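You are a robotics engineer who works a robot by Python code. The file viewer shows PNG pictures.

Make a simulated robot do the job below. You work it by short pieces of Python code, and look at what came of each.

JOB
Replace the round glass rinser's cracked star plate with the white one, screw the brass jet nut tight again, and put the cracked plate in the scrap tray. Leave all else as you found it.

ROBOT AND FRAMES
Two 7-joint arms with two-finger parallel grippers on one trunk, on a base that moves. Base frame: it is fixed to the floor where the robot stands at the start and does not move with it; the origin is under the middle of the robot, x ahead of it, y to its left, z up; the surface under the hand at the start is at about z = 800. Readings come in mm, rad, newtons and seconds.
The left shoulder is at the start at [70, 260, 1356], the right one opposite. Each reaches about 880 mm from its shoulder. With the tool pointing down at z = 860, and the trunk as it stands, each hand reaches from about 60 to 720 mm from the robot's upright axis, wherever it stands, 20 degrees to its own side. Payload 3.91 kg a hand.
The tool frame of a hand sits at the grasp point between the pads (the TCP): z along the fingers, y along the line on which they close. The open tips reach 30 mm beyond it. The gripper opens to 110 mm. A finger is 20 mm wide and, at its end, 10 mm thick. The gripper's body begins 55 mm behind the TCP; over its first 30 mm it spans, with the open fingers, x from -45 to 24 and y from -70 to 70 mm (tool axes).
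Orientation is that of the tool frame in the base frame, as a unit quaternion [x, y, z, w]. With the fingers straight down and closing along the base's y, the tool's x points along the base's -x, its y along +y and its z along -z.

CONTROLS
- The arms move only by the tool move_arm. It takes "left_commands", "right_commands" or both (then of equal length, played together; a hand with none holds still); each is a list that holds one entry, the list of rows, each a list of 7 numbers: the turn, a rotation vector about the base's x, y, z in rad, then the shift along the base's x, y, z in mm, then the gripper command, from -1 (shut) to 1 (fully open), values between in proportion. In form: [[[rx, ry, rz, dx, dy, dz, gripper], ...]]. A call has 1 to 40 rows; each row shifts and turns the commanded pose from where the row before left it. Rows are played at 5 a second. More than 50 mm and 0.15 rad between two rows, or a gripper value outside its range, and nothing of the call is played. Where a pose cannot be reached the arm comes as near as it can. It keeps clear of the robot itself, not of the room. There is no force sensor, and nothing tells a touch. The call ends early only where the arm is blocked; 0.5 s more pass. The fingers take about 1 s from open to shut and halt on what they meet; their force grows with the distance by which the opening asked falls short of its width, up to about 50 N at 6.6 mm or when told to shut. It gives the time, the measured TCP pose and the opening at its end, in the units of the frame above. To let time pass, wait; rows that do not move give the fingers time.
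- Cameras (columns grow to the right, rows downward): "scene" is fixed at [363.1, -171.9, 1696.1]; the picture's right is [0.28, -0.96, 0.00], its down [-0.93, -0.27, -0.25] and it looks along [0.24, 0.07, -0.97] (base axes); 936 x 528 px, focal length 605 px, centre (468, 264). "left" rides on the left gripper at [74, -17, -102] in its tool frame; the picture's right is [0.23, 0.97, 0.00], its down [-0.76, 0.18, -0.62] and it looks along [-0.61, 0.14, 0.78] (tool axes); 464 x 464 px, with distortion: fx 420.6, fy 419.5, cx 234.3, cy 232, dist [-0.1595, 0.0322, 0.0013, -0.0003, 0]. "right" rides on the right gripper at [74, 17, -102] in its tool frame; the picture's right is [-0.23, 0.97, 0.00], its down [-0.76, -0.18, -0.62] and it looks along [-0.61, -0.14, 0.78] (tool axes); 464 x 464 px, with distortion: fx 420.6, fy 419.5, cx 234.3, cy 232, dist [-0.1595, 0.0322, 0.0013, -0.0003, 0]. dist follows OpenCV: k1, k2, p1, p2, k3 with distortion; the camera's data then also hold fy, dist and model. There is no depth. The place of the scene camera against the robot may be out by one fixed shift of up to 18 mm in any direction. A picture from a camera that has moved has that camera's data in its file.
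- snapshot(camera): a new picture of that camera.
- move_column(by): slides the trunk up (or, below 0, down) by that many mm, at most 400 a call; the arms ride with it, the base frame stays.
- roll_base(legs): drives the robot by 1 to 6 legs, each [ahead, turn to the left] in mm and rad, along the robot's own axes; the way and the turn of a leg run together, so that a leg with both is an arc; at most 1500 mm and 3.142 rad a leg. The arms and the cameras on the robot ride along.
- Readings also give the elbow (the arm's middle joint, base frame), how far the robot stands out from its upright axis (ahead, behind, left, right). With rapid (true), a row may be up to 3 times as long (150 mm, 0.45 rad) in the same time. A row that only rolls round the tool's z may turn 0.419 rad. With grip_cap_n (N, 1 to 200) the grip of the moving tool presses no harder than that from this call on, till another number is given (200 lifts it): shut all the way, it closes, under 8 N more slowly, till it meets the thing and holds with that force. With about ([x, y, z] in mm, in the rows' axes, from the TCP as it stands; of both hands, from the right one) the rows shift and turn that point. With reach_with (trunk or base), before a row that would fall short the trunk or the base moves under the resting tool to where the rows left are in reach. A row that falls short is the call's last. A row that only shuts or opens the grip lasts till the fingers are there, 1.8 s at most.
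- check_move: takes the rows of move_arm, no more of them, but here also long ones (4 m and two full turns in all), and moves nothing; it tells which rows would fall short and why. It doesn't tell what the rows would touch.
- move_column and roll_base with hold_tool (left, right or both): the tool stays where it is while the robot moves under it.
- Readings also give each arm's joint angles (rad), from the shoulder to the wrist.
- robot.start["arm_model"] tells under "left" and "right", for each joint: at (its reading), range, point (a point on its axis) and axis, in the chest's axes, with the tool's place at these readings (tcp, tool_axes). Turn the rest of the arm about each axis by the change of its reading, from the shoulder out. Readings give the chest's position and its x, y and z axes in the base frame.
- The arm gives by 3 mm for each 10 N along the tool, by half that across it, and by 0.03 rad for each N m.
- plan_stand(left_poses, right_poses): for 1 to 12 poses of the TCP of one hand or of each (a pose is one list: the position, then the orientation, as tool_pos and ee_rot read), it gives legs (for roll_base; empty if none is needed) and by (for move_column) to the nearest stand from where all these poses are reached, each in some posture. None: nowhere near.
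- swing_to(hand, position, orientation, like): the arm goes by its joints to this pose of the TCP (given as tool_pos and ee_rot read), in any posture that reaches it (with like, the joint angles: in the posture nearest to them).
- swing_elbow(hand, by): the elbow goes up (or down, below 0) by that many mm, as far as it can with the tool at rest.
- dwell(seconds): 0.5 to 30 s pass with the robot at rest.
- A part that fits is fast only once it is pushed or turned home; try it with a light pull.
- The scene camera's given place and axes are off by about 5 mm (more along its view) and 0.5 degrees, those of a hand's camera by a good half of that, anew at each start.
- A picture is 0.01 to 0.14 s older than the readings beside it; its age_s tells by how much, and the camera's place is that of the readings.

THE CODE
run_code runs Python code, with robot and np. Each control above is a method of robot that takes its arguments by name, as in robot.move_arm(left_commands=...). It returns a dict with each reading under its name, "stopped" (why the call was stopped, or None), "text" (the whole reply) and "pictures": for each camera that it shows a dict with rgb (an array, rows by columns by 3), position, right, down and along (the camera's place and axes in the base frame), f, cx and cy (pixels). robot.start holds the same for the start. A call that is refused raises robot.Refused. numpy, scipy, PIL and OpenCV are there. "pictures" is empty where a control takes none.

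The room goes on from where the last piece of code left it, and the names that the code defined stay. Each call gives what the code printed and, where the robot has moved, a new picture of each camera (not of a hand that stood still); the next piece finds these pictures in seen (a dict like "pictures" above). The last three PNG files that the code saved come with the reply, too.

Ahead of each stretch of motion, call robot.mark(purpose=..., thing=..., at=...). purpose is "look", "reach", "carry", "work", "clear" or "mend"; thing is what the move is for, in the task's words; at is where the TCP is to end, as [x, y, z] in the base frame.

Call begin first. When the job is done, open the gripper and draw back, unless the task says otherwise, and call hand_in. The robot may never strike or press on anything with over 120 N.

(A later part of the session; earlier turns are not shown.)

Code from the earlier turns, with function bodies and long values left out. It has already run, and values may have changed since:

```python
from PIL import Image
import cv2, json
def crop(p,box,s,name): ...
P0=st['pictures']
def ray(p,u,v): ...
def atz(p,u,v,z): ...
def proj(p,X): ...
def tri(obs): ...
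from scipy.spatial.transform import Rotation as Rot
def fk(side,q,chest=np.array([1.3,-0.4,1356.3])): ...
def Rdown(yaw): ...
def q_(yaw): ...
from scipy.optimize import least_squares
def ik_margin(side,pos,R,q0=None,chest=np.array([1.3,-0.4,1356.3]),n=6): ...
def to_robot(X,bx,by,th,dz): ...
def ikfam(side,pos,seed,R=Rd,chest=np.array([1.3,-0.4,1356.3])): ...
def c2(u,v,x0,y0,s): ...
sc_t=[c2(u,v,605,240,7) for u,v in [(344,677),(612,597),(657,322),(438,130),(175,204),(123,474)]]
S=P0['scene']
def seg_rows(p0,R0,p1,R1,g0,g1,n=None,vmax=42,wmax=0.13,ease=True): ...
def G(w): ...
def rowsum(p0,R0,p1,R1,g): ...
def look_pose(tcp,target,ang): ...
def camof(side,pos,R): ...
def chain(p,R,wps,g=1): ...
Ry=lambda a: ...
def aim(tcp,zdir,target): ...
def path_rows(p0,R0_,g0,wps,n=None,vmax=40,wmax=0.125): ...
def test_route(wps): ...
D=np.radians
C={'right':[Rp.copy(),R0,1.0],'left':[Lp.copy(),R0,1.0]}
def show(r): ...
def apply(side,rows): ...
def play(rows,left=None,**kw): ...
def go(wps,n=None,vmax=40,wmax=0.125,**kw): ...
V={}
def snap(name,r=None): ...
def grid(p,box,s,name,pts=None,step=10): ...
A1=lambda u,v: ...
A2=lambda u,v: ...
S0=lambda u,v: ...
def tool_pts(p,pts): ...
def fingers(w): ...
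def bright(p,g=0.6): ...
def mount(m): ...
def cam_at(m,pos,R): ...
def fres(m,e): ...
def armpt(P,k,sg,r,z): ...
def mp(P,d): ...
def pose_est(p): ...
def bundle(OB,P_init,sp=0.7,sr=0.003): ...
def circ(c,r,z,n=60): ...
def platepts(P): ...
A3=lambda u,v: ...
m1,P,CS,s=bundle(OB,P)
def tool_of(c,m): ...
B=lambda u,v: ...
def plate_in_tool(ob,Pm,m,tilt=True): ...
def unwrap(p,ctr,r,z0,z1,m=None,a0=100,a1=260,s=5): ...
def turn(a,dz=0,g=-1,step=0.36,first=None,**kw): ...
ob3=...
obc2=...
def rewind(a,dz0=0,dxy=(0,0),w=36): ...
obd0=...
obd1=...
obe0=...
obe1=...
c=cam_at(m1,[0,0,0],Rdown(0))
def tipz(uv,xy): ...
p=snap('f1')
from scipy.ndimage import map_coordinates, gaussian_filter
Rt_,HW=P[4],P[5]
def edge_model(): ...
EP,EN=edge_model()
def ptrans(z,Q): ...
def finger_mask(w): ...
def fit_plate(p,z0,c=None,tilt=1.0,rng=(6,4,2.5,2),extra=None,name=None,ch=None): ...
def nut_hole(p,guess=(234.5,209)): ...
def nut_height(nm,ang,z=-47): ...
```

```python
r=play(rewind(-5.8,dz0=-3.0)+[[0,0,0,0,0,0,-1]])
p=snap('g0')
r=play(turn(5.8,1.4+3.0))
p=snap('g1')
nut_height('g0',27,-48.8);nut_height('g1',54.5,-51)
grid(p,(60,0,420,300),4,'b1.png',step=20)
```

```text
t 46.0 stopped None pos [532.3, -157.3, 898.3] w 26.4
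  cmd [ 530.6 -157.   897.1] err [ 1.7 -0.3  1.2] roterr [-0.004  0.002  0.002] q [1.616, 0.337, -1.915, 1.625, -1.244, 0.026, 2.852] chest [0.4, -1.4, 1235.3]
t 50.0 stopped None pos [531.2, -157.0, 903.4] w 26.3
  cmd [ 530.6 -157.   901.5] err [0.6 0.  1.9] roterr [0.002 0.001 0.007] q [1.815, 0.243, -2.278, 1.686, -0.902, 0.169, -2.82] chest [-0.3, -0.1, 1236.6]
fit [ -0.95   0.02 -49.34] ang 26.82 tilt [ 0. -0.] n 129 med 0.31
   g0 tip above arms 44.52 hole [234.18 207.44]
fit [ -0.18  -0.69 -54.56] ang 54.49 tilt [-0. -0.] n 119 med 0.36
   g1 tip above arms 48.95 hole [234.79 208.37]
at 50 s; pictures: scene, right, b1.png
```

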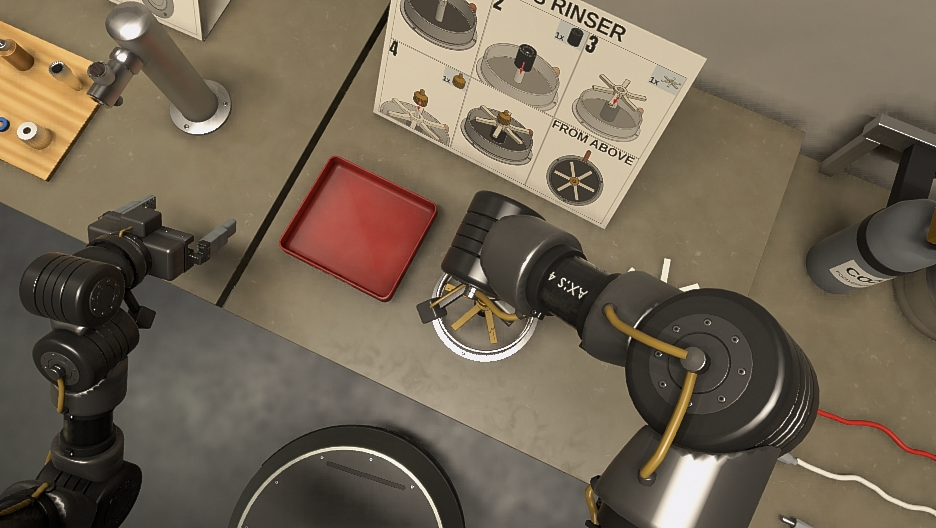

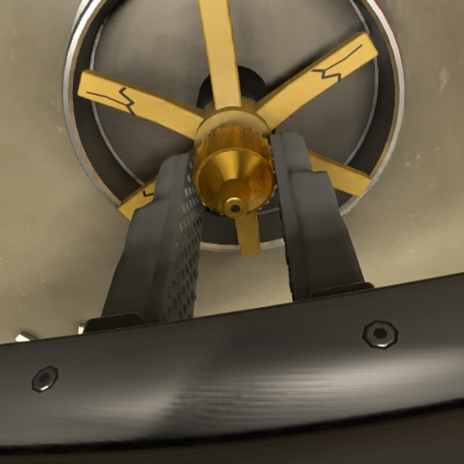

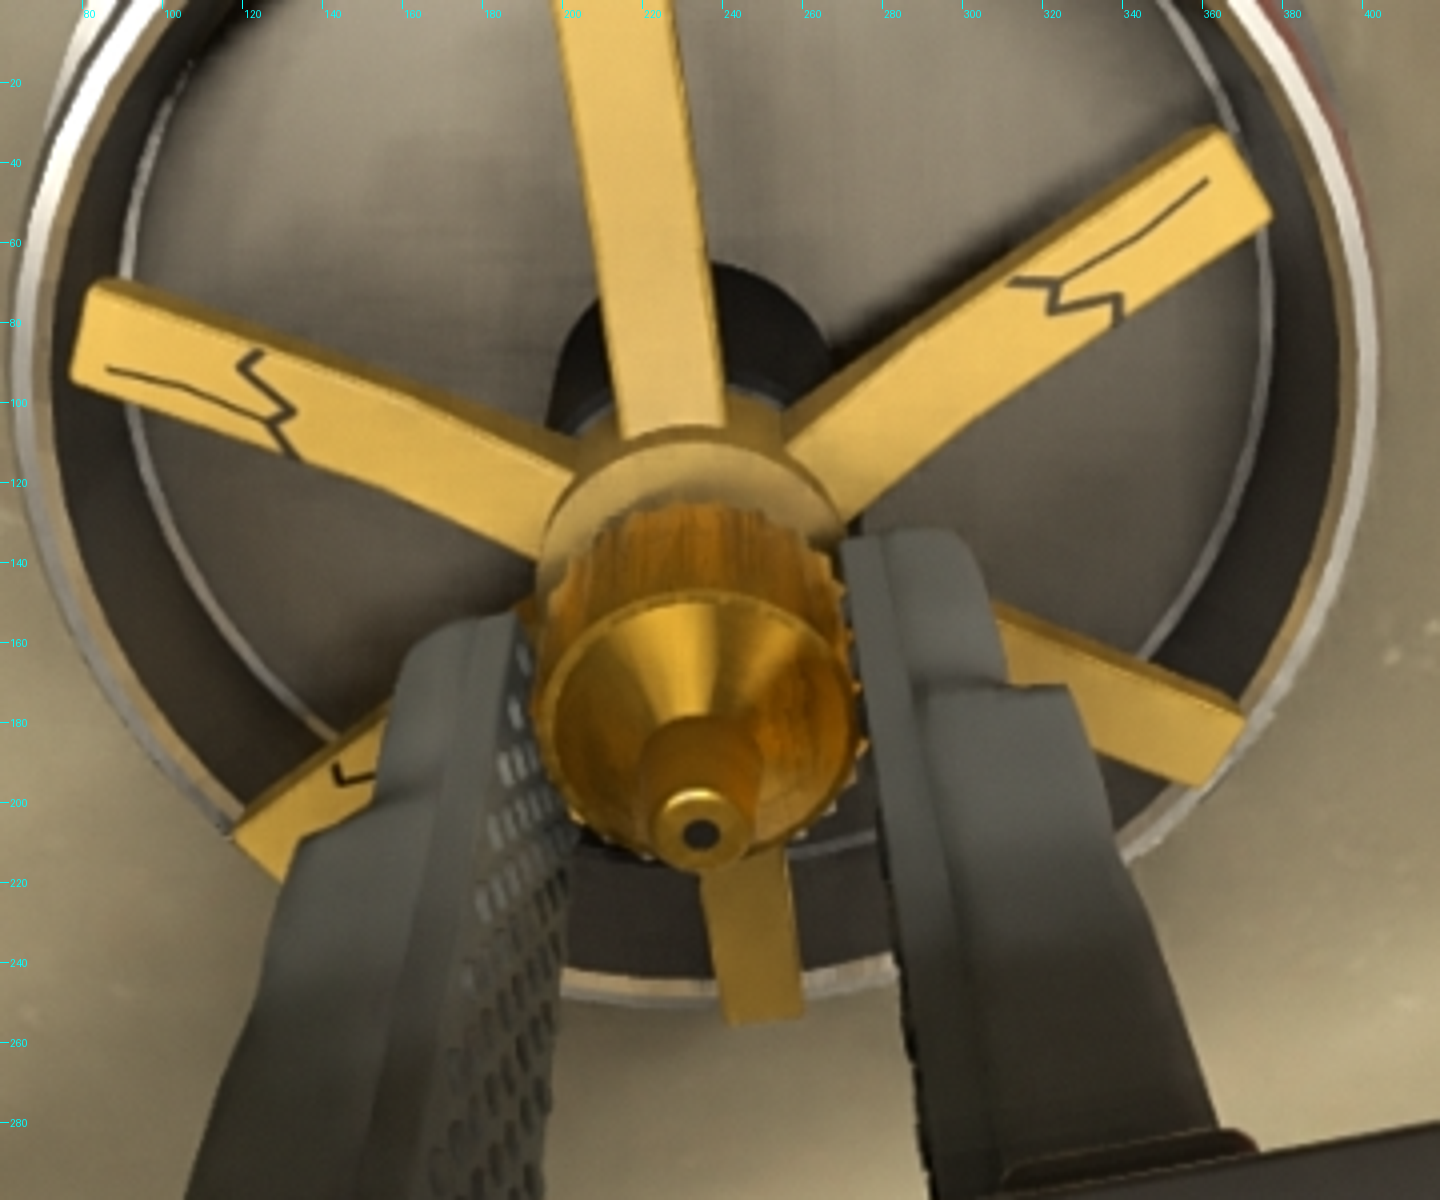

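```python
grid(V['a1'],(10,145,125,250),9,'a1.png')
grid(V['a2'],(0,215,50,325),9,'a2.png')
a=Image.fromarray(V['a1']['rgb']).crop((0,0,232,270)).resize((928,1080),Image.BICUBIC)
def enh(p):
    g=cv2.cvtColor(p['rgb'],cv2.COLOR_RGB2GRAY).astype(float); h=gaussian_filter(g,0.8)-gaussian_filter(g,6)
    return np.clip(128+8*h,0,255).astype(np.uint8)
Image.fromarray(np.hstack([enh(V['s'])[:340],enh(V['a1'])[:340],enh(V['a2'])[:340]])).resize((2088,510),Image.BICUBIC).save('bb.png')
```

```text
at 50 s; pictures: a1.png, a2.png
```

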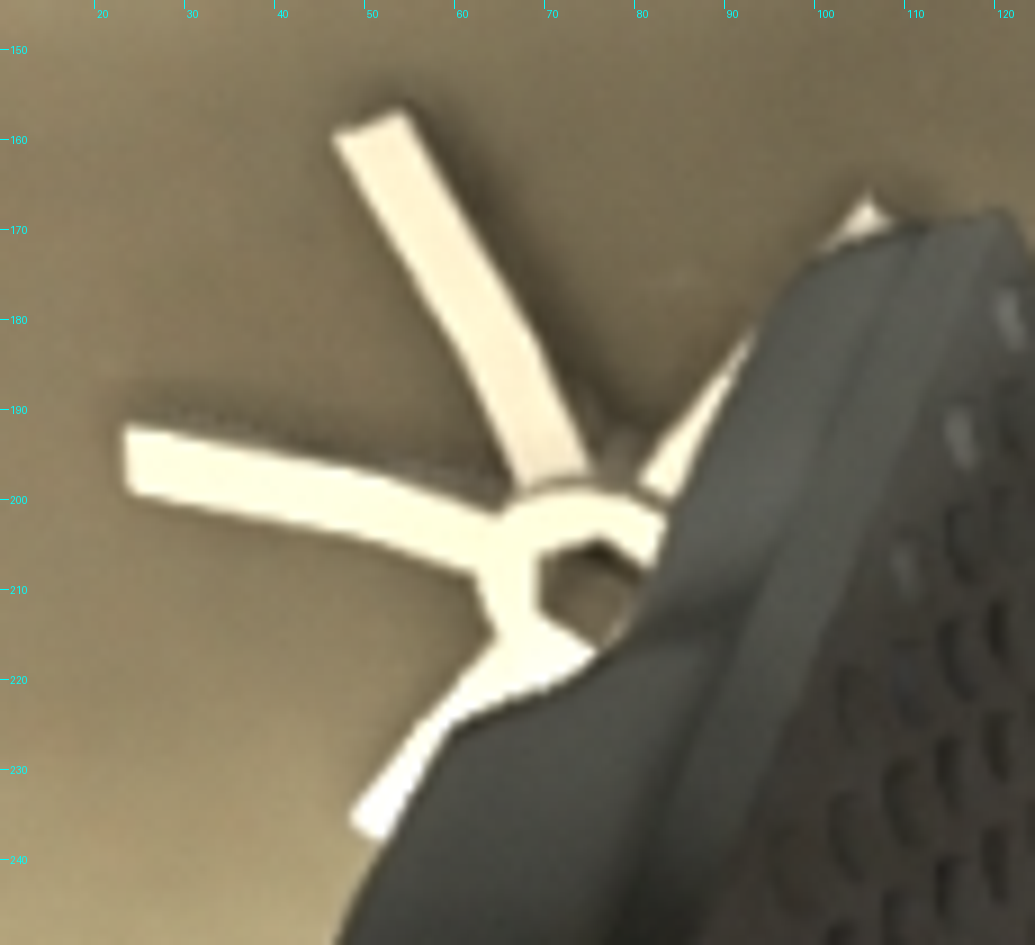

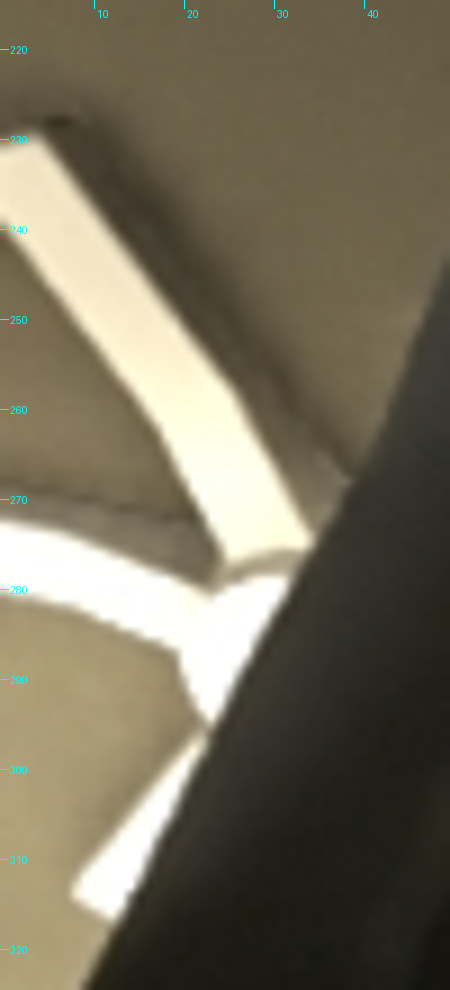

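```python
W0=lambda u,v:c2(u,v,140,180,8);W1=lambda u,v:c2(u,v,10,145,9);W2=lambda u,v:c2(u,v,0,215,9)
WO=[('s',('t',3,1),W0(362,121)),('s',('t',3,-1),W0(433,96)),('s',('t',2,1),W0(836,183)),('s',('t',2,-1),W0(888,226)),('s',('t',1,1),W0(984,520)),('s',('t',1,-1),W0(964,575)),
('s',('t',0,1),W0(706,768)),('s',('t',0,-1),W0(646,780)),('s',('t',5,1),W0(298,716)),('s',('t',5,-1),W0(246,682)),('s',('t',4,1),W0(103,407)),('s',('t',4,-1),W0(114,351)),
('a1',('t',3,1),W1(332,135)),('a1',('t',3,-1),W1(404,109)),('a1',('t',4,-1),W1(124,424)),('a1',('t',4,1),W1(128,492)),('a1',('t',5,-1),W1(348,820)),('a1',('t',2,1),W1(869,195)),
('a2',('t',3,-1),W2(42,131)),('a2',('t',5,-1),W2(69,896))]
def wres(z,free=False):
    Q=P.copy();Q[:4]=z[:4]
    if free: Q[4]=z[4]
    return np.concatenate([proj(CS[n],mp(Q,d))[0]-uv for n,d,uv in WO])
s=least_squares(wres,[622,-408,805,0.05]);print(s.x,np.degrees(s.x[3]),s.fun.round(1)); PW=s.x
s=least_squares(lambda z:wres(z,True),[622,-408,805,0.05,62]);print(s.x,np.degrees(s.x[3]),s.fun.round(1))
# card corner and screws
print(tri([(CS['s'],*c2(194,100,280,255,6)),(CS['a1'],*c2(388,488,0,0,2))]))
for nm,uv in (('screw1',c2(538,90,344,15,5)),('screw2',c2(112,707,344,15,5))):
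    for z in (802,806,810): q=atz(CS['s'],*uv,z);print(nm,q.round(1),np.linalg.norm(q[:2]-P[:2]).round(1))
# arm thickness from the old plate
pts=[]
z=fit_plate(V['f1'],[-0.4,0,-48,D(54.4),0,0],tilt=1e4)
c=cam_at(m1,[0,0,0],Rdown(0))
for dz in (0,-2,-4,-6,-8): pts+=list(proj(c,ptrans(z,np.array([[-r_,-HW,dz] for r_ in (20,30,40,50,62)]))))
grid(bright(V['f1']),(65,60,225,160),8,'b1.png',pts)
```

```text
[ 624.84613843 -410.59366474  804.08427789    0.04545019] 2.6041039603348595 [ 0.2 -0.5 -0.   0.4  0.2  0.   0.1 -0.2  0.1  0.4  0.3 -0.4  0.2 -0.4  0.2 -0.4 -0.4 -0.3 -0.1 -0.1  0.  -0.  -0.3  0.4  0.  -0.  -0.2  0.4 -0.
  0.1  0.  -0.4  0.4 -0.2  0.   1.1 -0.7  0.4  0.1 -0.5]
[ 625.01827832 -410.67921385  803.87692404    0.04550581   62.47430884] 2.607290957206639 [ 0.2 -0.6 -0.1  0.4  0.3 -0.   0.1 -0.3  0.1  0.4  0.3 -0.4  0.2 -0.3  0.2 -0.3 -0.5 -0.3 -0.2 -0.1 -0.1 -0.  -0.4  0.4  0.1 -0.1 -0.2  0.4 -0.
  0.1  0.  -0.4  0.4 -0.2  0.1  1.1 -0.6  0.3  0.1 -0.4]
(array([ 706.65692046, -303.05977118,  801.85712671]), [array([-0.1,  0.2]), array([ 0.1, -0.2])])
screw1 [ 453.8 -147.8  802. ] 78.8
screw1 [ 452.6 -149.6  806. ] 79.9
screw1 [ 451.3 -151.4  810. ] 80.9
screw2 [ 561.  -230.8  802. ] 79.1
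screw2 [ 558.6 -231.7  806. ] 79.0
screw2 [ 556.2 -232.6  810. ] 79.1
fit [ -0.58   0.05 -48.84] ang 54.57 tilt [-0. -0.] n 122 med 0.39
at 50 s; pictures: b1.png
```

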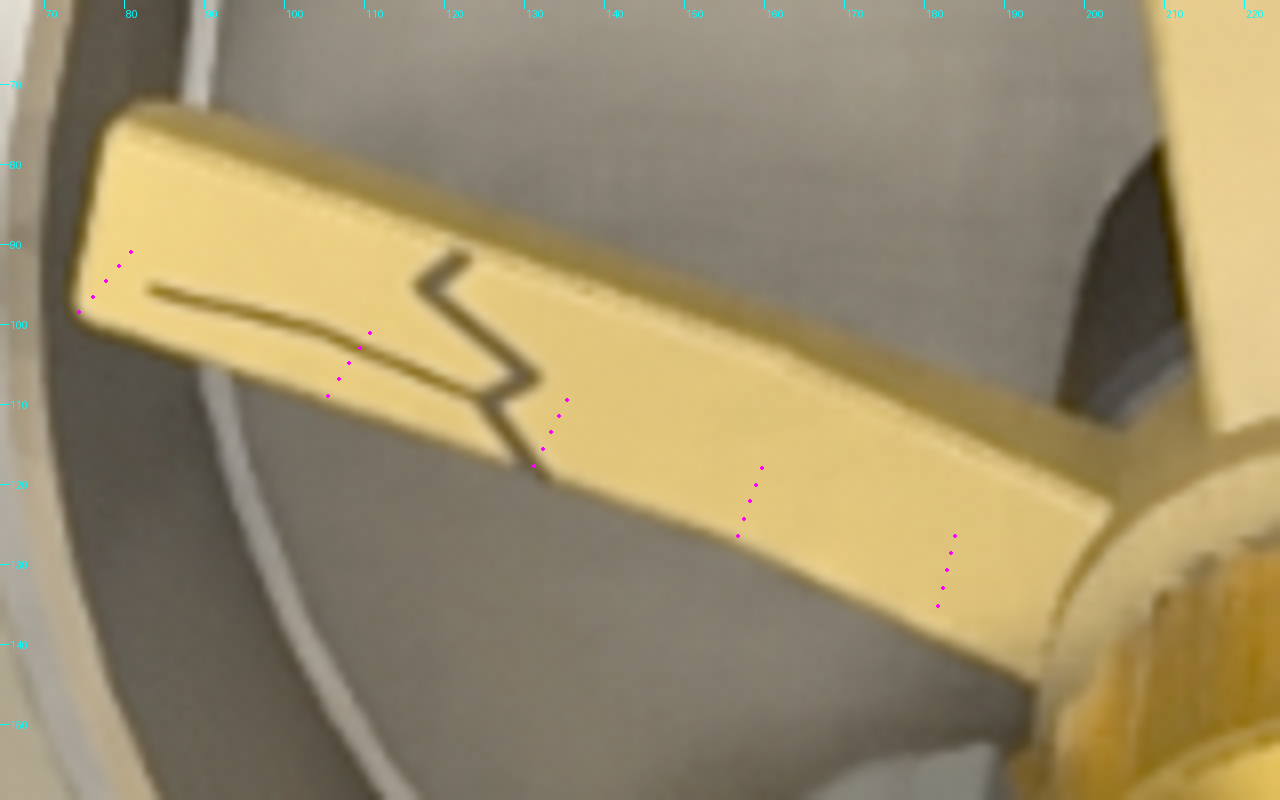

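```python
YN=5.70
SET=np.array([508,-282,835.7])
robot.mark(purpose='carry',thing='brass jet nut',at=SET.tolist())
p0,Rc,g=C['right']
wps=[([530.6,-157,917],Rdown(5.78),-1),([526,-185,925],Rdown(5.75),-1),([513,-258,910],Rdown(YN),-1),([508,-281,870],Rdown(YN),-1),(SET+[0,0,4],Rdown(YN),-1)]
rows=path_rows(p0,Rc,-1,wps,vmax=24)+[[0,0,0,0,0,-2.5,-1],[0,0,0,0,0,-1.5,-1]]
print(len(rows),robot.check_move(right_commands=[rows])['text'])
r=play(rows)
p=snap('h0'); print(nut_hole(p))
grid(p,(130,60,360,290),4,'b1.png',step=20)
```

```text
13 every row is in reach
t 53.0 stopped None pos [509.1, -281.8, 837.3] w 26.3
  cmd [ 508.  -282.   835.7] err [1.1 0.2 1.6] roterr [-0.001  0.004  0.005] q [1.689, 0.527, -2.327, 1.716, -0.871, 0.014, -2.983] chest [-0.3, -0.3, 1236.7]
(np.float64(234.79198499186057), np.float64(208.30473699730803))
at 53 s; pictures: scene, right, b1.png
```

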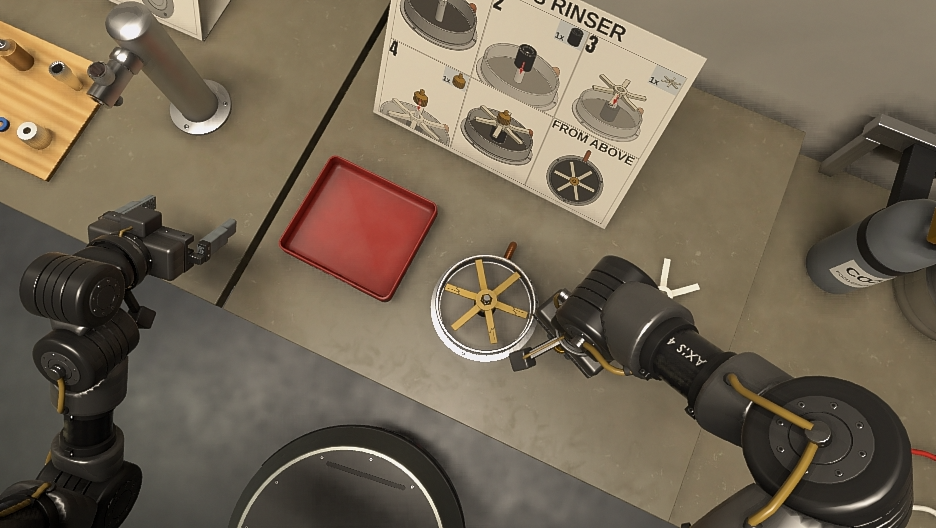

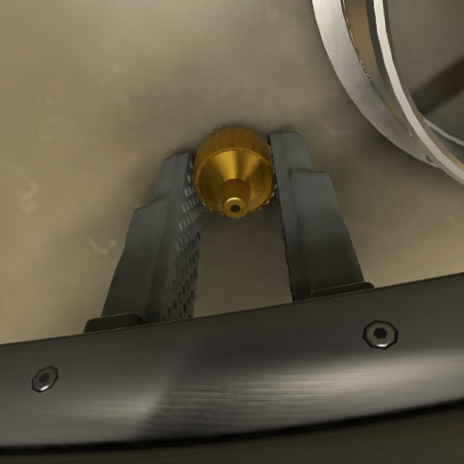

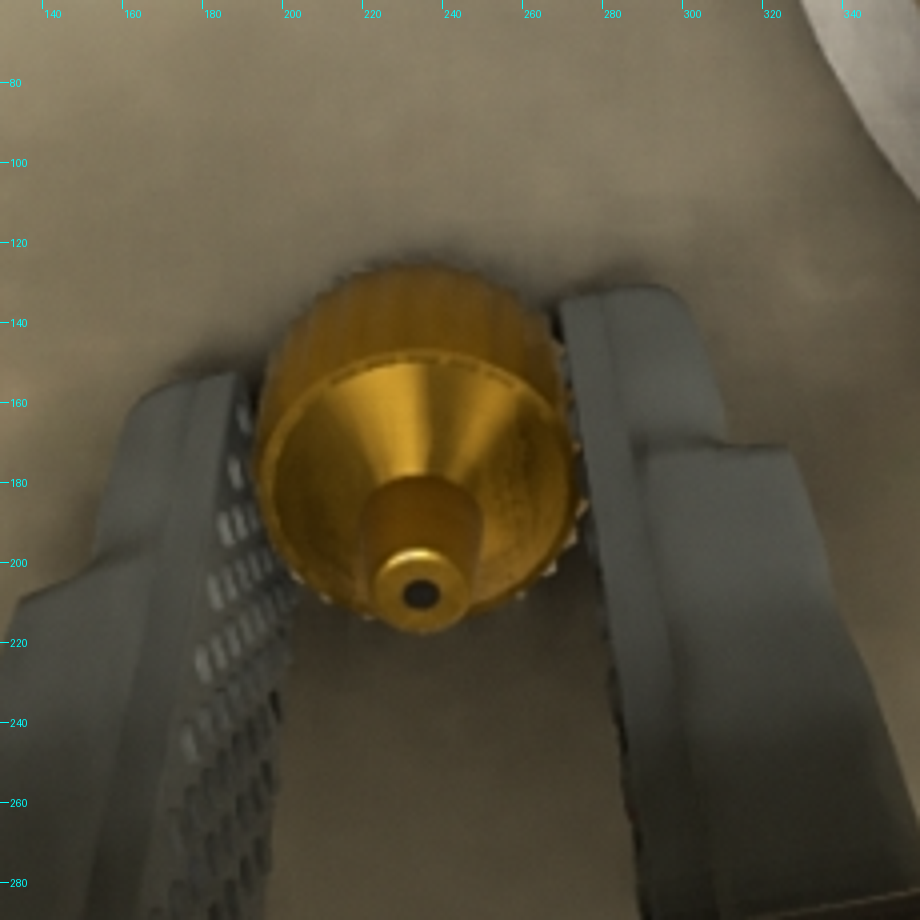

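```python
robot.mark(purpose='clear',thing='brass jet nut',at=[508,-282,880])
r=play([[0,0,0,0,0,0,G(42)]])
p=snap('h1'); print(nut_hole(p))
YP=D(324)
robot.mark(purpose='reach',thing='cracked star plate',at=[530.8,-156.8,872])
r=go([([508,-282,868],Rdown(YN),G(46)),([514,-250,908],Rdown(5.69),G(58)),([527,-180,913],Rdown(YP),G(68)),([530.8,-156.8,893],Rdown(YP),G(68))],vmax=26)
p=snap('i0')
z=fit_plate(p,[0,0,-46,D(63),0,0],name='b0.png')
grid(bright(p,0.8),(180,85,290,195),10,'b1.png')
```

```text
t 53.7 stopped None pos [509.2, -281.8, 837.3] w 42.3
  cmd [ 508.  -282.   835.7] err [1.2 0.2 1.6] roterr [0.002 0.001 0.005] q [1.689, 0.531, -2.327, 1.719, -0.867, 0.007, -2.983] chest [-0.3, -0.1, 1236.7]
(np.float64(227.91700523184804), np.float64(213.63491260132986))
t 56.1 stopped None pos [532.0, -155.5, 895.4] w 67.2
  cmd [ 530.8 -156.8  893. ] err [1.2 1.3 2.4] roterr [-0.001  0.004  0.008] q [1.758, 0.264, -2.199, 1.66, -0.981, 0.133, -2.714] chest [-0.2, 0.0, 1237.0]
fit [  0.01  -1.83 -46.48] ang 62.51 tilt [ 0.001 -0.017] n 129 med 0.21
at 56 s; pictures: scene, right, b0.png, b1.png
```

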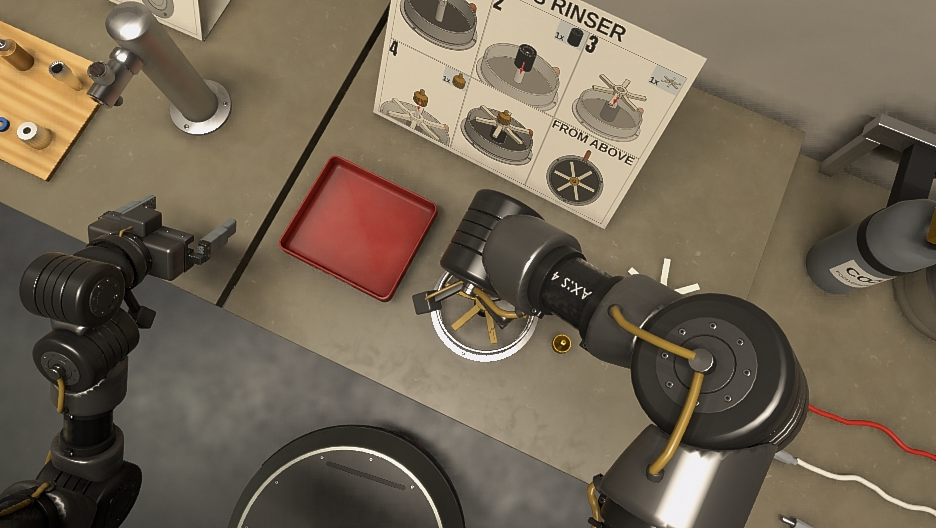

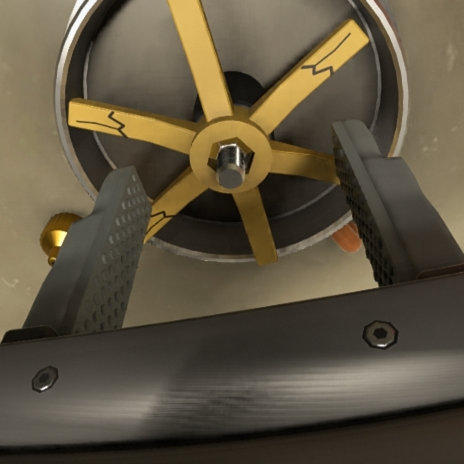

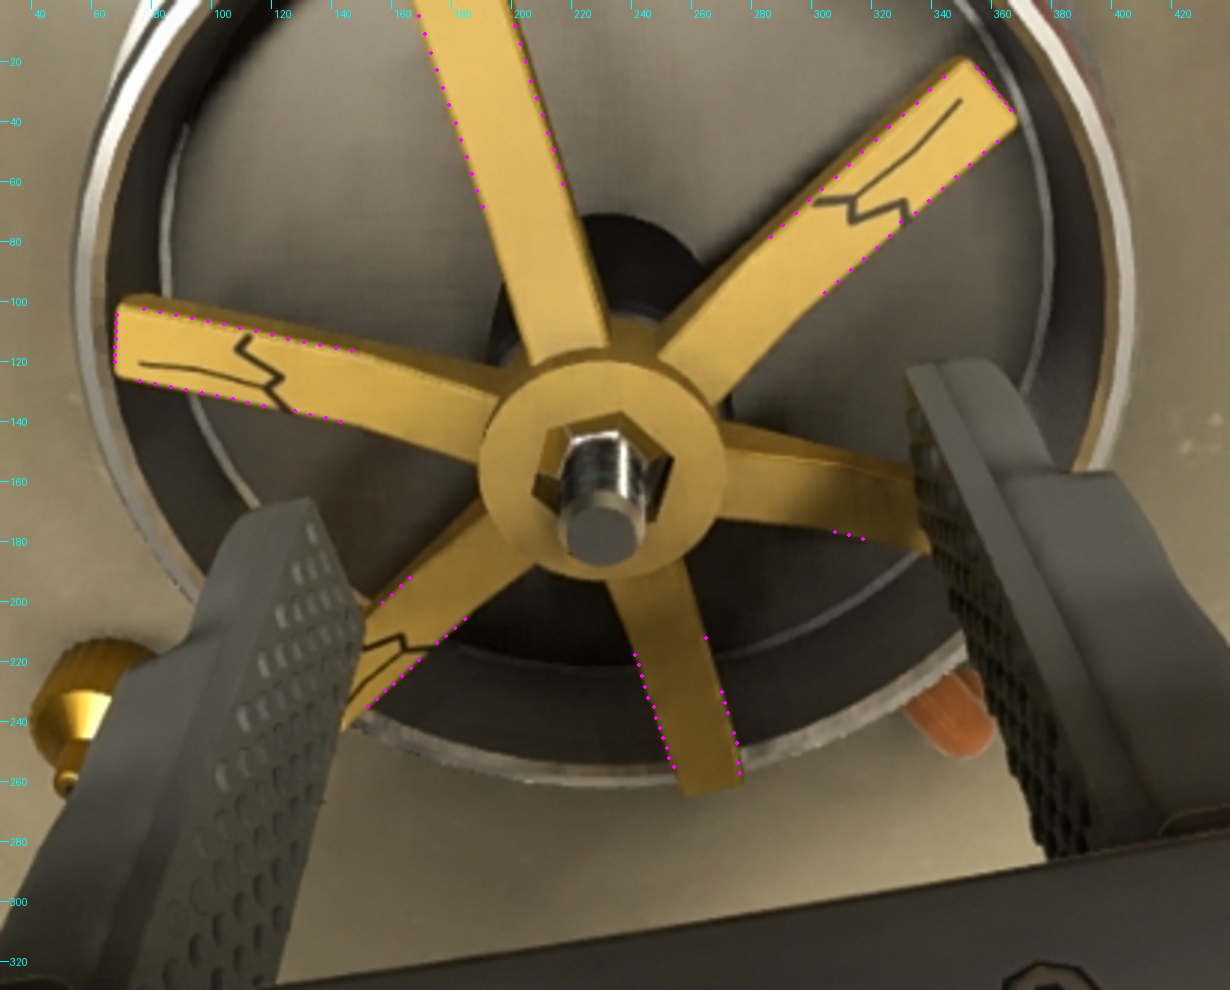

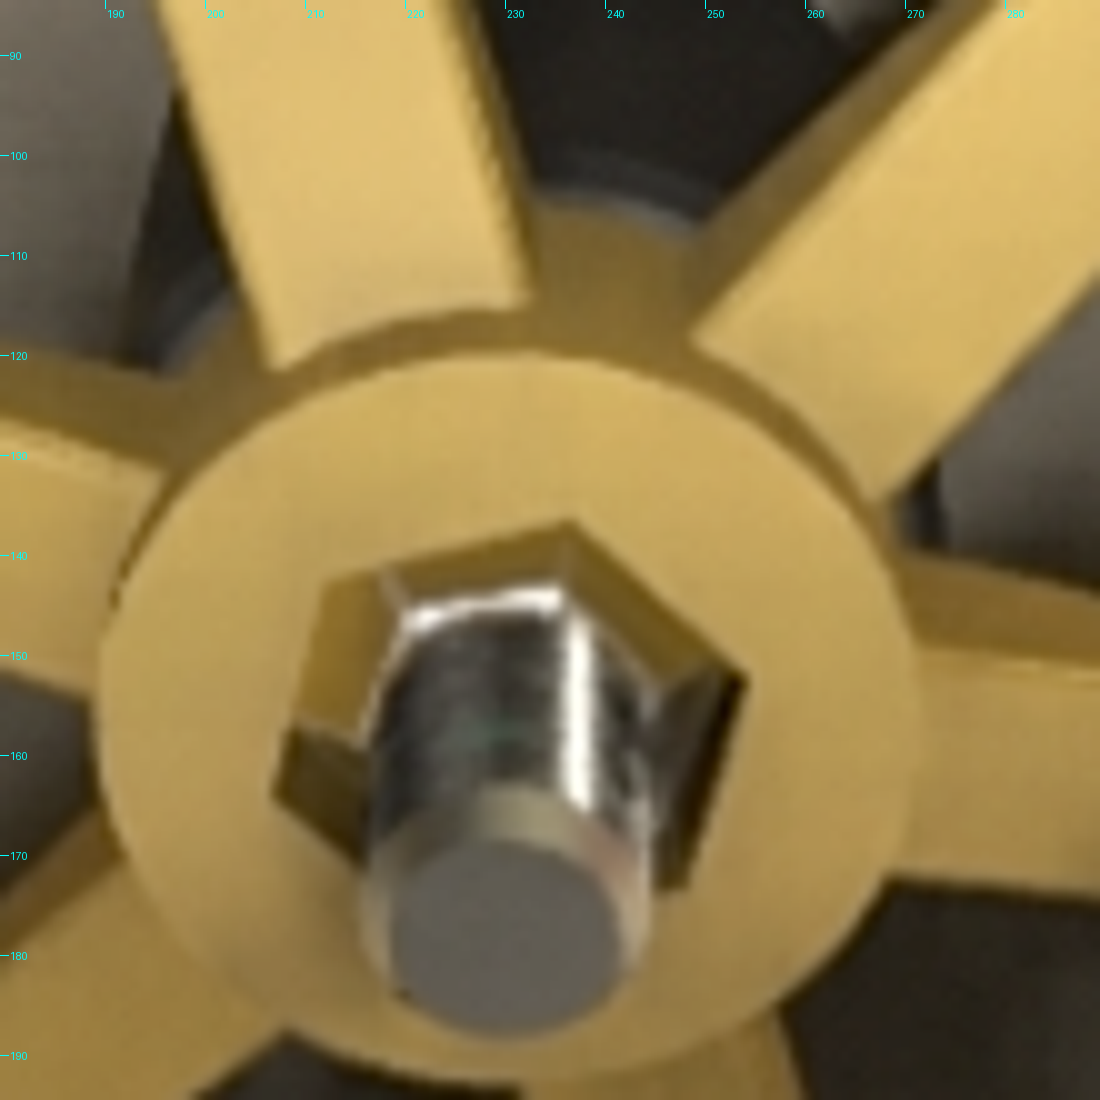

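```python
r=go([([530.2,-157.7,871.4],Rdown(YP),G(66))],n=4)
p=snap('i1'); z=fit_plate(p,[0,0,-25,D(63),0,0])
r=play([[0,0,0,0,0,0,G(44)]],grip_cap_n=15)
p=snap('i2'); z=fit_plate(p,[0,0,-25,D(61),0,0],name='b0.png')
a=Image.fromarray(V['h0']['rgb']).crop((160,90,310,250)).resize((750,800),Image.BICUBIC)
b=Image.fromarray(V['h1']['rgb']).crop((160,90,310,250)).resize((750,800),Image.BICUBIC)
Image.fromarray(np.hstack([a,b])).save('bb.png')
```

```text
t 57.2 stopped None pos [532.8, -158.5, 875.0] w 67.2
  cmd [ 530.2 -157.7  871.4] err [ 2.6 -0.8  3.6] roterr [-0.001  0.003  0.008] q [1.716, 0.26, -2.215, 1.632, -0.958, 0.106, -2.731] chest [-0.3, -0.1, 1237.0]
fit [ -1.12  -0.17 -24.63] ang 62.52 tilt [ 0.001 -0.017] n 117 med 0.29
t 62.4 stopped None pos [531.3, -157.4, 874.6] w 53.2
  cmd [ 530.2 -157.7  871.4] err [1.1 0.3 3.2] roterr [0.002 0.006 0.008] q [1.714, 0.26, -2.213, 1.632, -0.958, 0.11, -2.733] chest [-0.6, 0.1, 1237.0]
fit [  0.25  -0.01 -24.48] ang 60.12 tilt [-0.001 -0.022] n 113 med 0.31
at 63 s; pictures: scene, right, b0.png, bb.png
```

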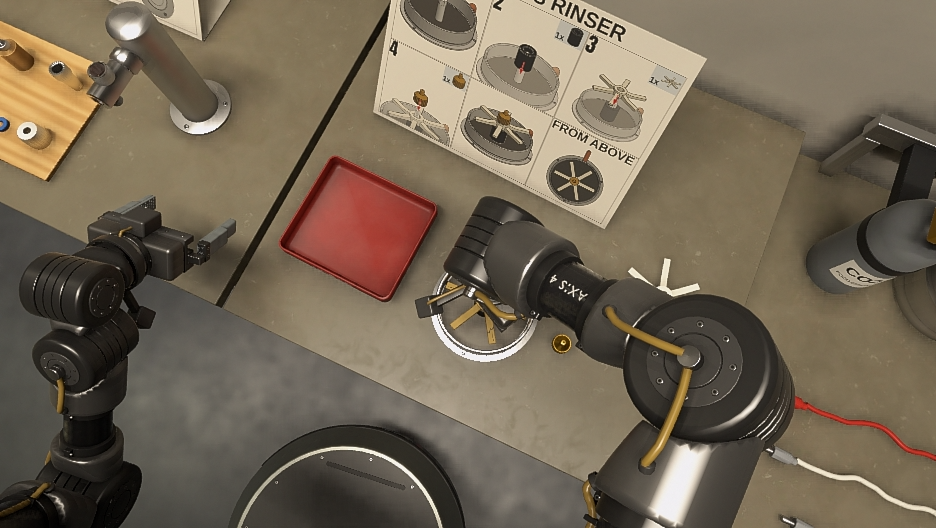

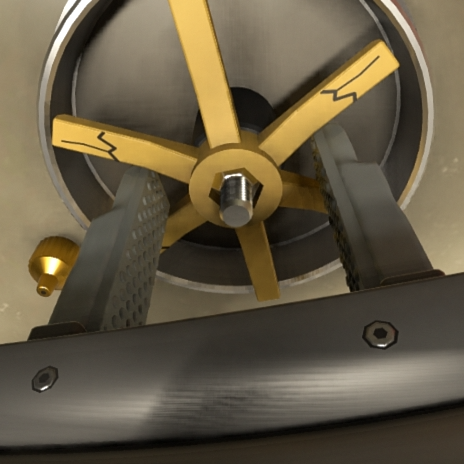

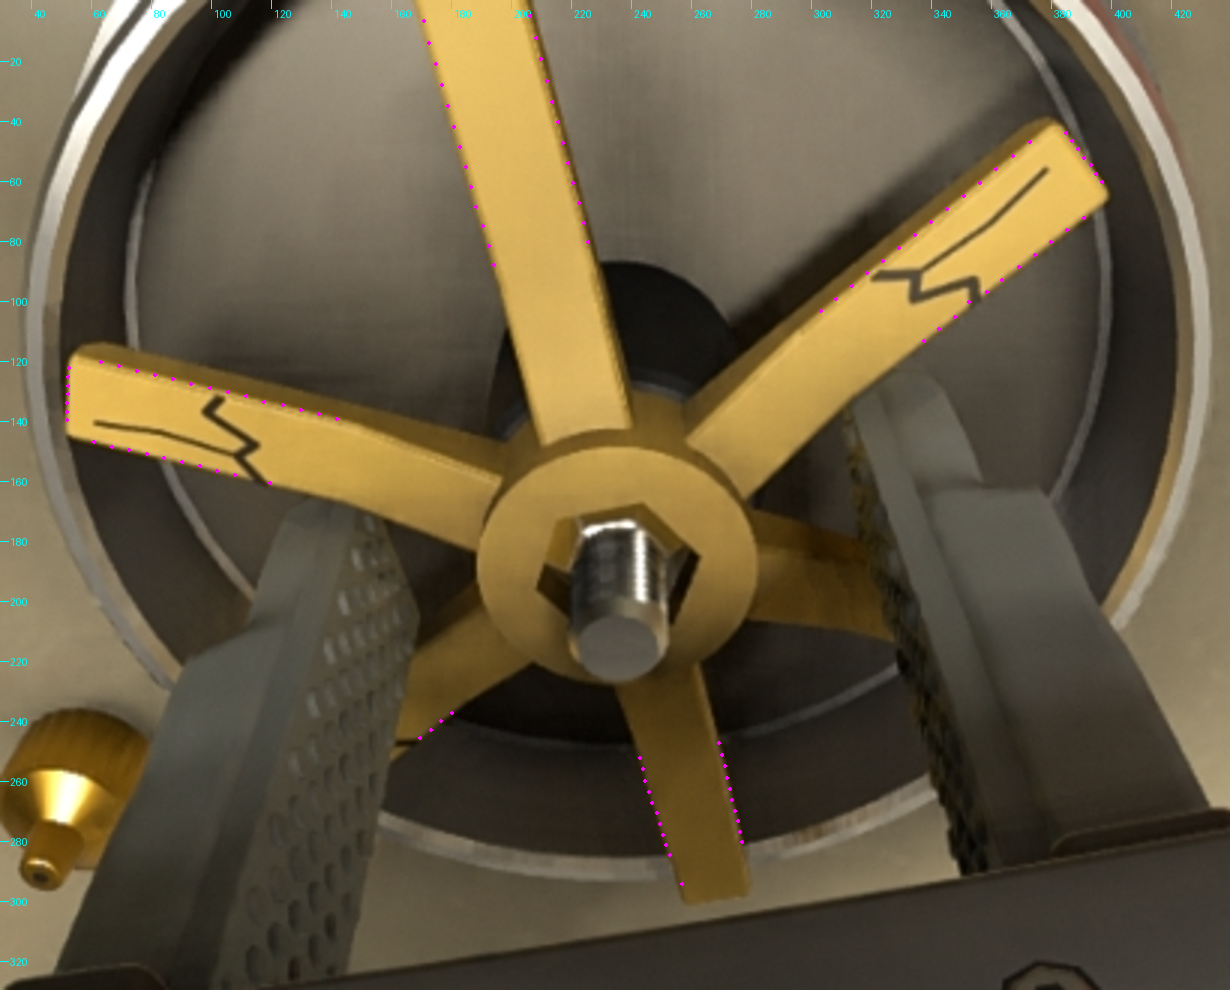

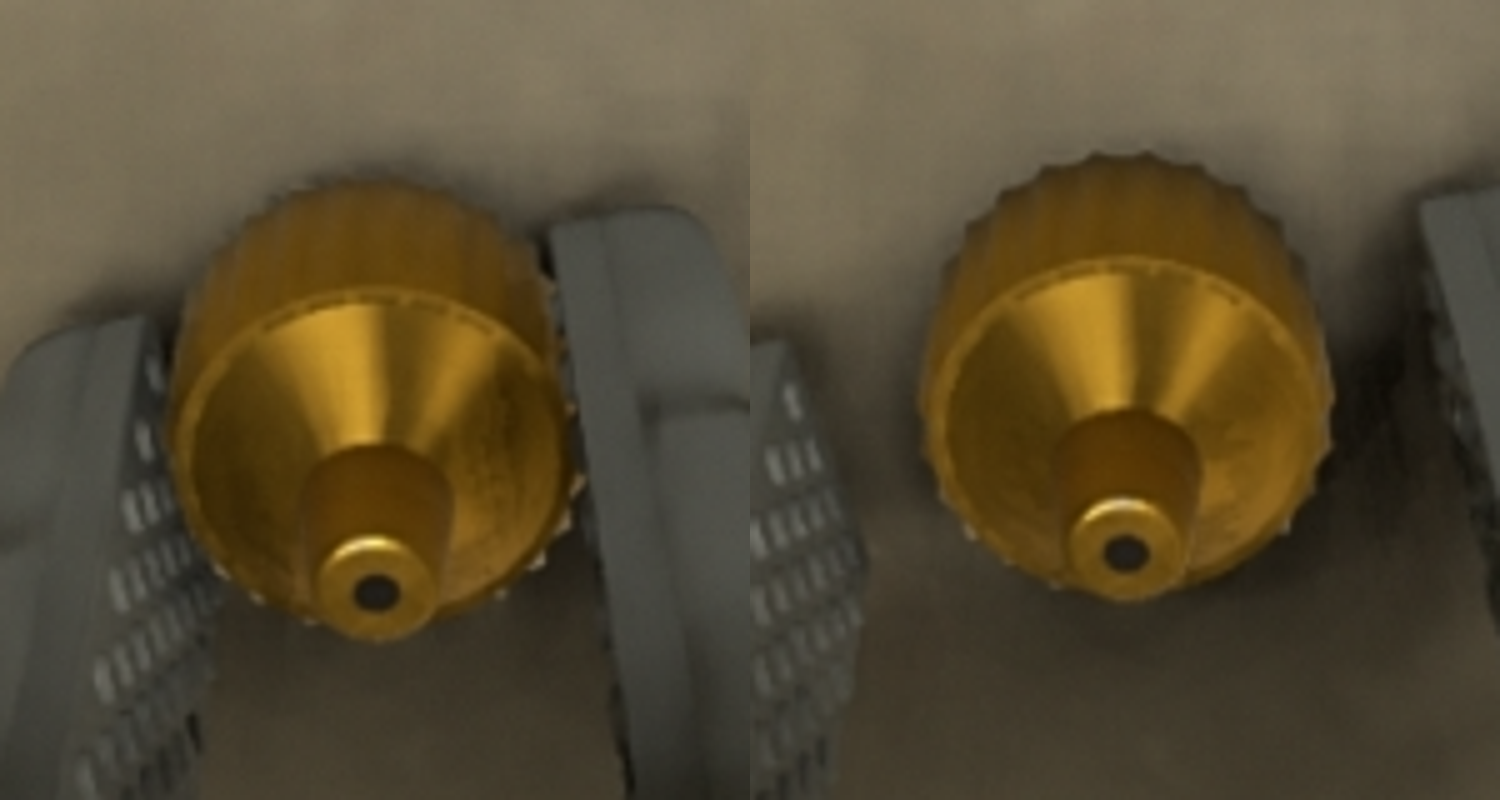

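```python
Q=P.copy();Q[:4]=PW
kp=[(mp(P,('n',)),c2(508,493,415,225,7)),(np.array([706.7,-303.1,801]),(604.6,228.5))]
for k,uv in zip((3,4,5,0,1,2),sc_t): kp.append(((mp(Q,('t',k,1))+mp(Q,('t',k,-1)))/2,uv))
for k,uv in zip((3,4,5,0,1,2),[(527,831),(775,654),(739,364),(470,238),(224,410),(254,700)]): kp.append(((mp(P,('t',k,1))+mp(P,('t',k,-1)))/2,c2(*uv,415,225,7)))
def scam(z):
    c=dict(S);Rr=Rot.from_rotvec(z[3:]);c['position']=S['position']+z[:3]
    for k in('right','down','along'): c[k]=Rr.apply(S[k])
    return c
s=least_squares(lambda z:np.r_[np.concatenate([proj(scam(z),X_)[0]-uv for X_,uv in kp])/0.4,z[:3]/12,z[3:]/0.008],np.zeros(6),x_scale=[1,1,1,.001,.001,.001])
print(s.x.round(4),(s.fun[:-6]*0.4).round(1)); SC=scam(s.x)
sp=seen['scene']
grid(sp,(265,145,450,310),6,'tray.png')
TT=lambda u,v:c2(u,v,265,150,6)
print('corner tri',tri([(SC,*TT(1025,330)),(CS['a1'],*c2(728,492,330,105,7)),(P0['left'],*c2(98,163,100,0,3))]))
print('floor corner tri',tri([(SC,*TT(985,372)),(P0['left'],*c2(150,128,100,0,3))]))
for uv in [(279.5,245),(333,156),(438,206),(387,301)]: print(atz(SC,*uv,822).round(1))
```

```text
[-2.5844 -2.1478 14.1001 -0.0101  0.0012  0.0123] [-0.3 -0.1 -0.2  0.1 -0.2 -0.5  0.2 -0.1  0.1  0.2  0.1  0.2 -0.   0.1 -0.  -0.   0.3 -0.1 -0.   0.2  0.2 -0.4 -0.2  0.4  0.3 -0.4 -0.3  0.4]
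corner tri (array([655.22723315, -40.7890684 , 829.30403918]), [array([0.1, 1.3]), array([0.6, 0.1]), array([-0. ,  2.6])])
floor corner tri (array([646.62289136, -31.50183055, 816.9060744 ]), [array([-0.2,  0.4]), array([-0.3,  0.9])])
[527.6 168.4 822. ]
[689.8 141.1 822. ]
[658.6 -43.5 822. ]
[493.2 -16.2 822. ]
at 63 s; pictures: tray.png
```

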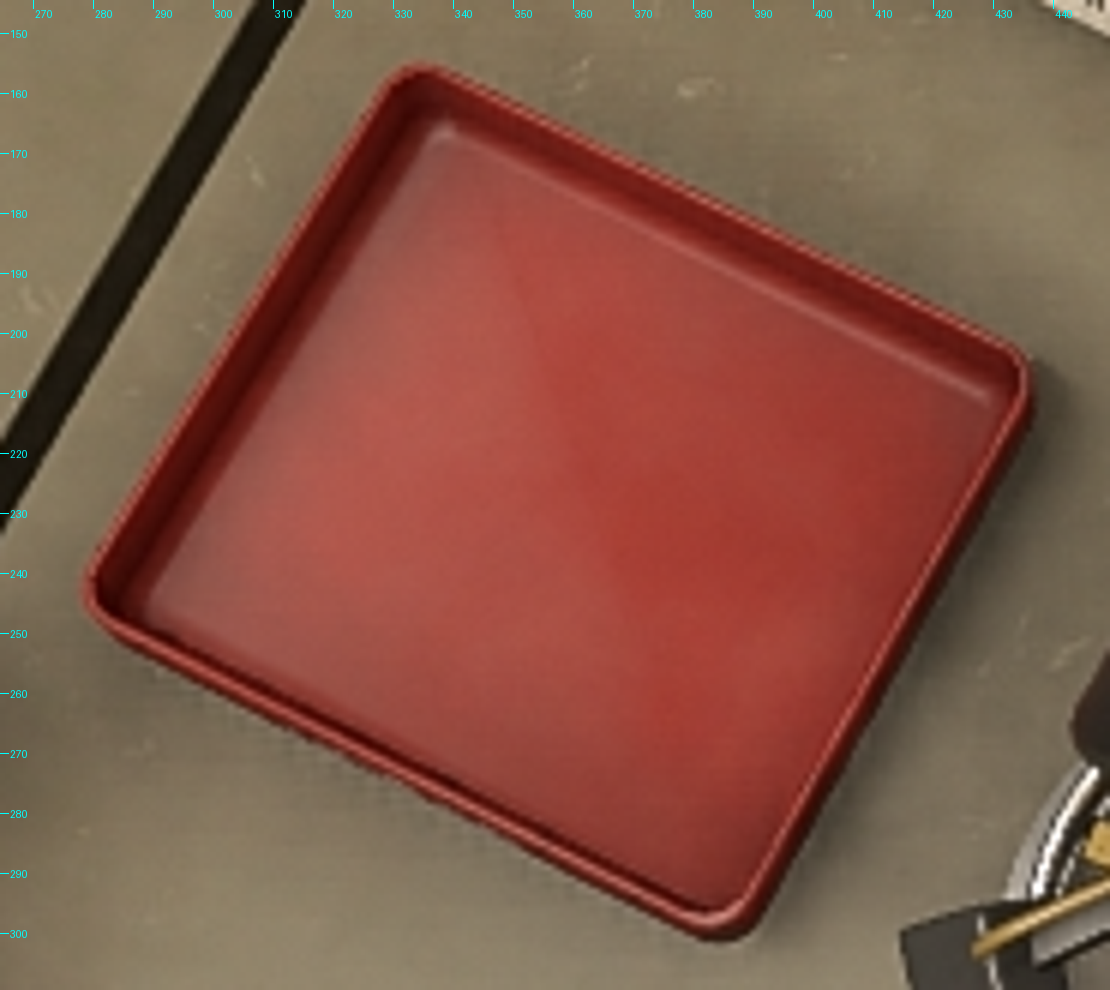

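```python
DROP=np.array([589,52,829.0])
robot.mark(purpose='carry',thing='cracked star plate',at=DROP.tolist())
p0,Rc,g=C['right']
up=[[0,0,0,0.1,0,dz,g] for dz in (3,7,10,10,6)]
wps=[([545,-105,913],Rdown(YP),g),([577,5,900],Rdown(YP),g),([588,50,868],Rdown(YP),g),(DROP+[0,0,3],Rdown(YP),g)]
rows2=path_rows(p0+[0.5,0,36],Rc,g,wps,vmax=28)+[[0,0,0,0,0,-3,g]]
print(len(rows2),robot.check_move(right_commands=[up+rows2])['text'])
r=play(up)
p=snap('j0')
```

```text
14 every row is in reach
t 64.2 stopped None pos [532.9, -158.6, 910.2] w 53.2
  cmd [ 530.7 -157.7  907.4] err [ 2.2 -0.9  2.8] roterr [-0.001  0.004  0.006] q [1.784, 0.276, -2.185, 1.674, -0.998, 0.154, -2.714] chest [-0.4, -0.3, 1237.0]
at 64 s; pictures: scene, right
```

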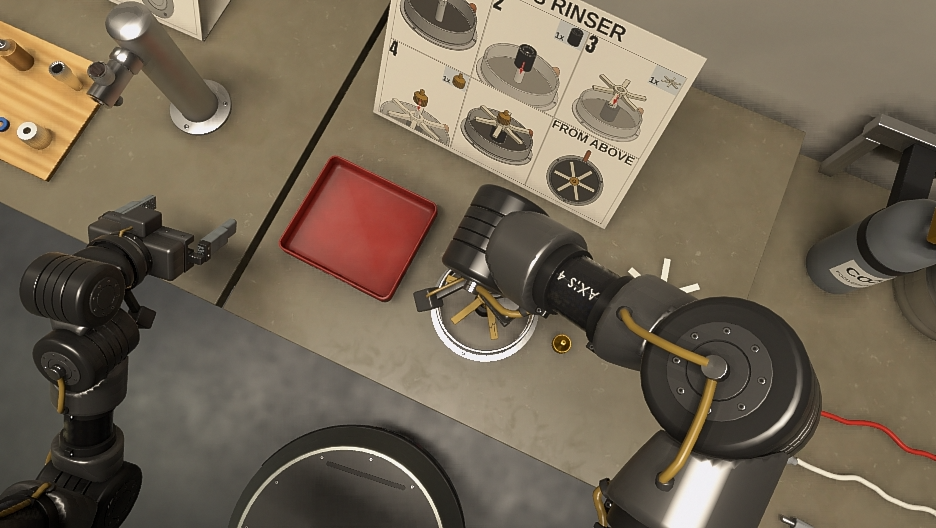

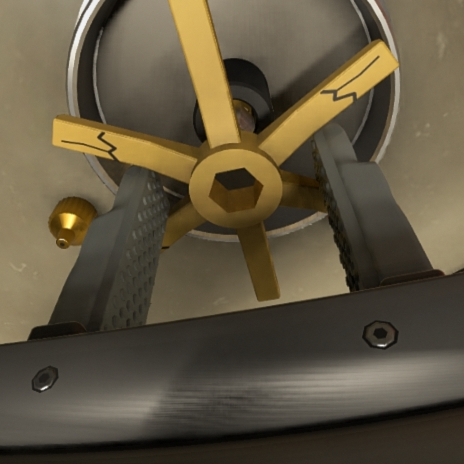

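```python
r=play(rows2)
p=snap('k0')
grid(bright(V['j0'],0.7),(180,45,300,165),9,'b1.png')
grid(bright(robot.snapshot(camera='scene')['pictures']['scene'],0.8),(450,265,520,335),12,'b0.png')
```

```text
t 69.4 stopped None pos [591.1, 51.6, 834.7] w 53.2
  cmd [589.  52. 829.] err [ 2.1 -0.4  5.7] roterr [0.003 0.001 0.006] q [1.494, -0.407, -2.388, 0.661, -0.962, 0.541, -2.819] chest [-1.1, -0.9, 1236.0]
at 70 s; pictures: scene, right, b1.png, b0.png
```

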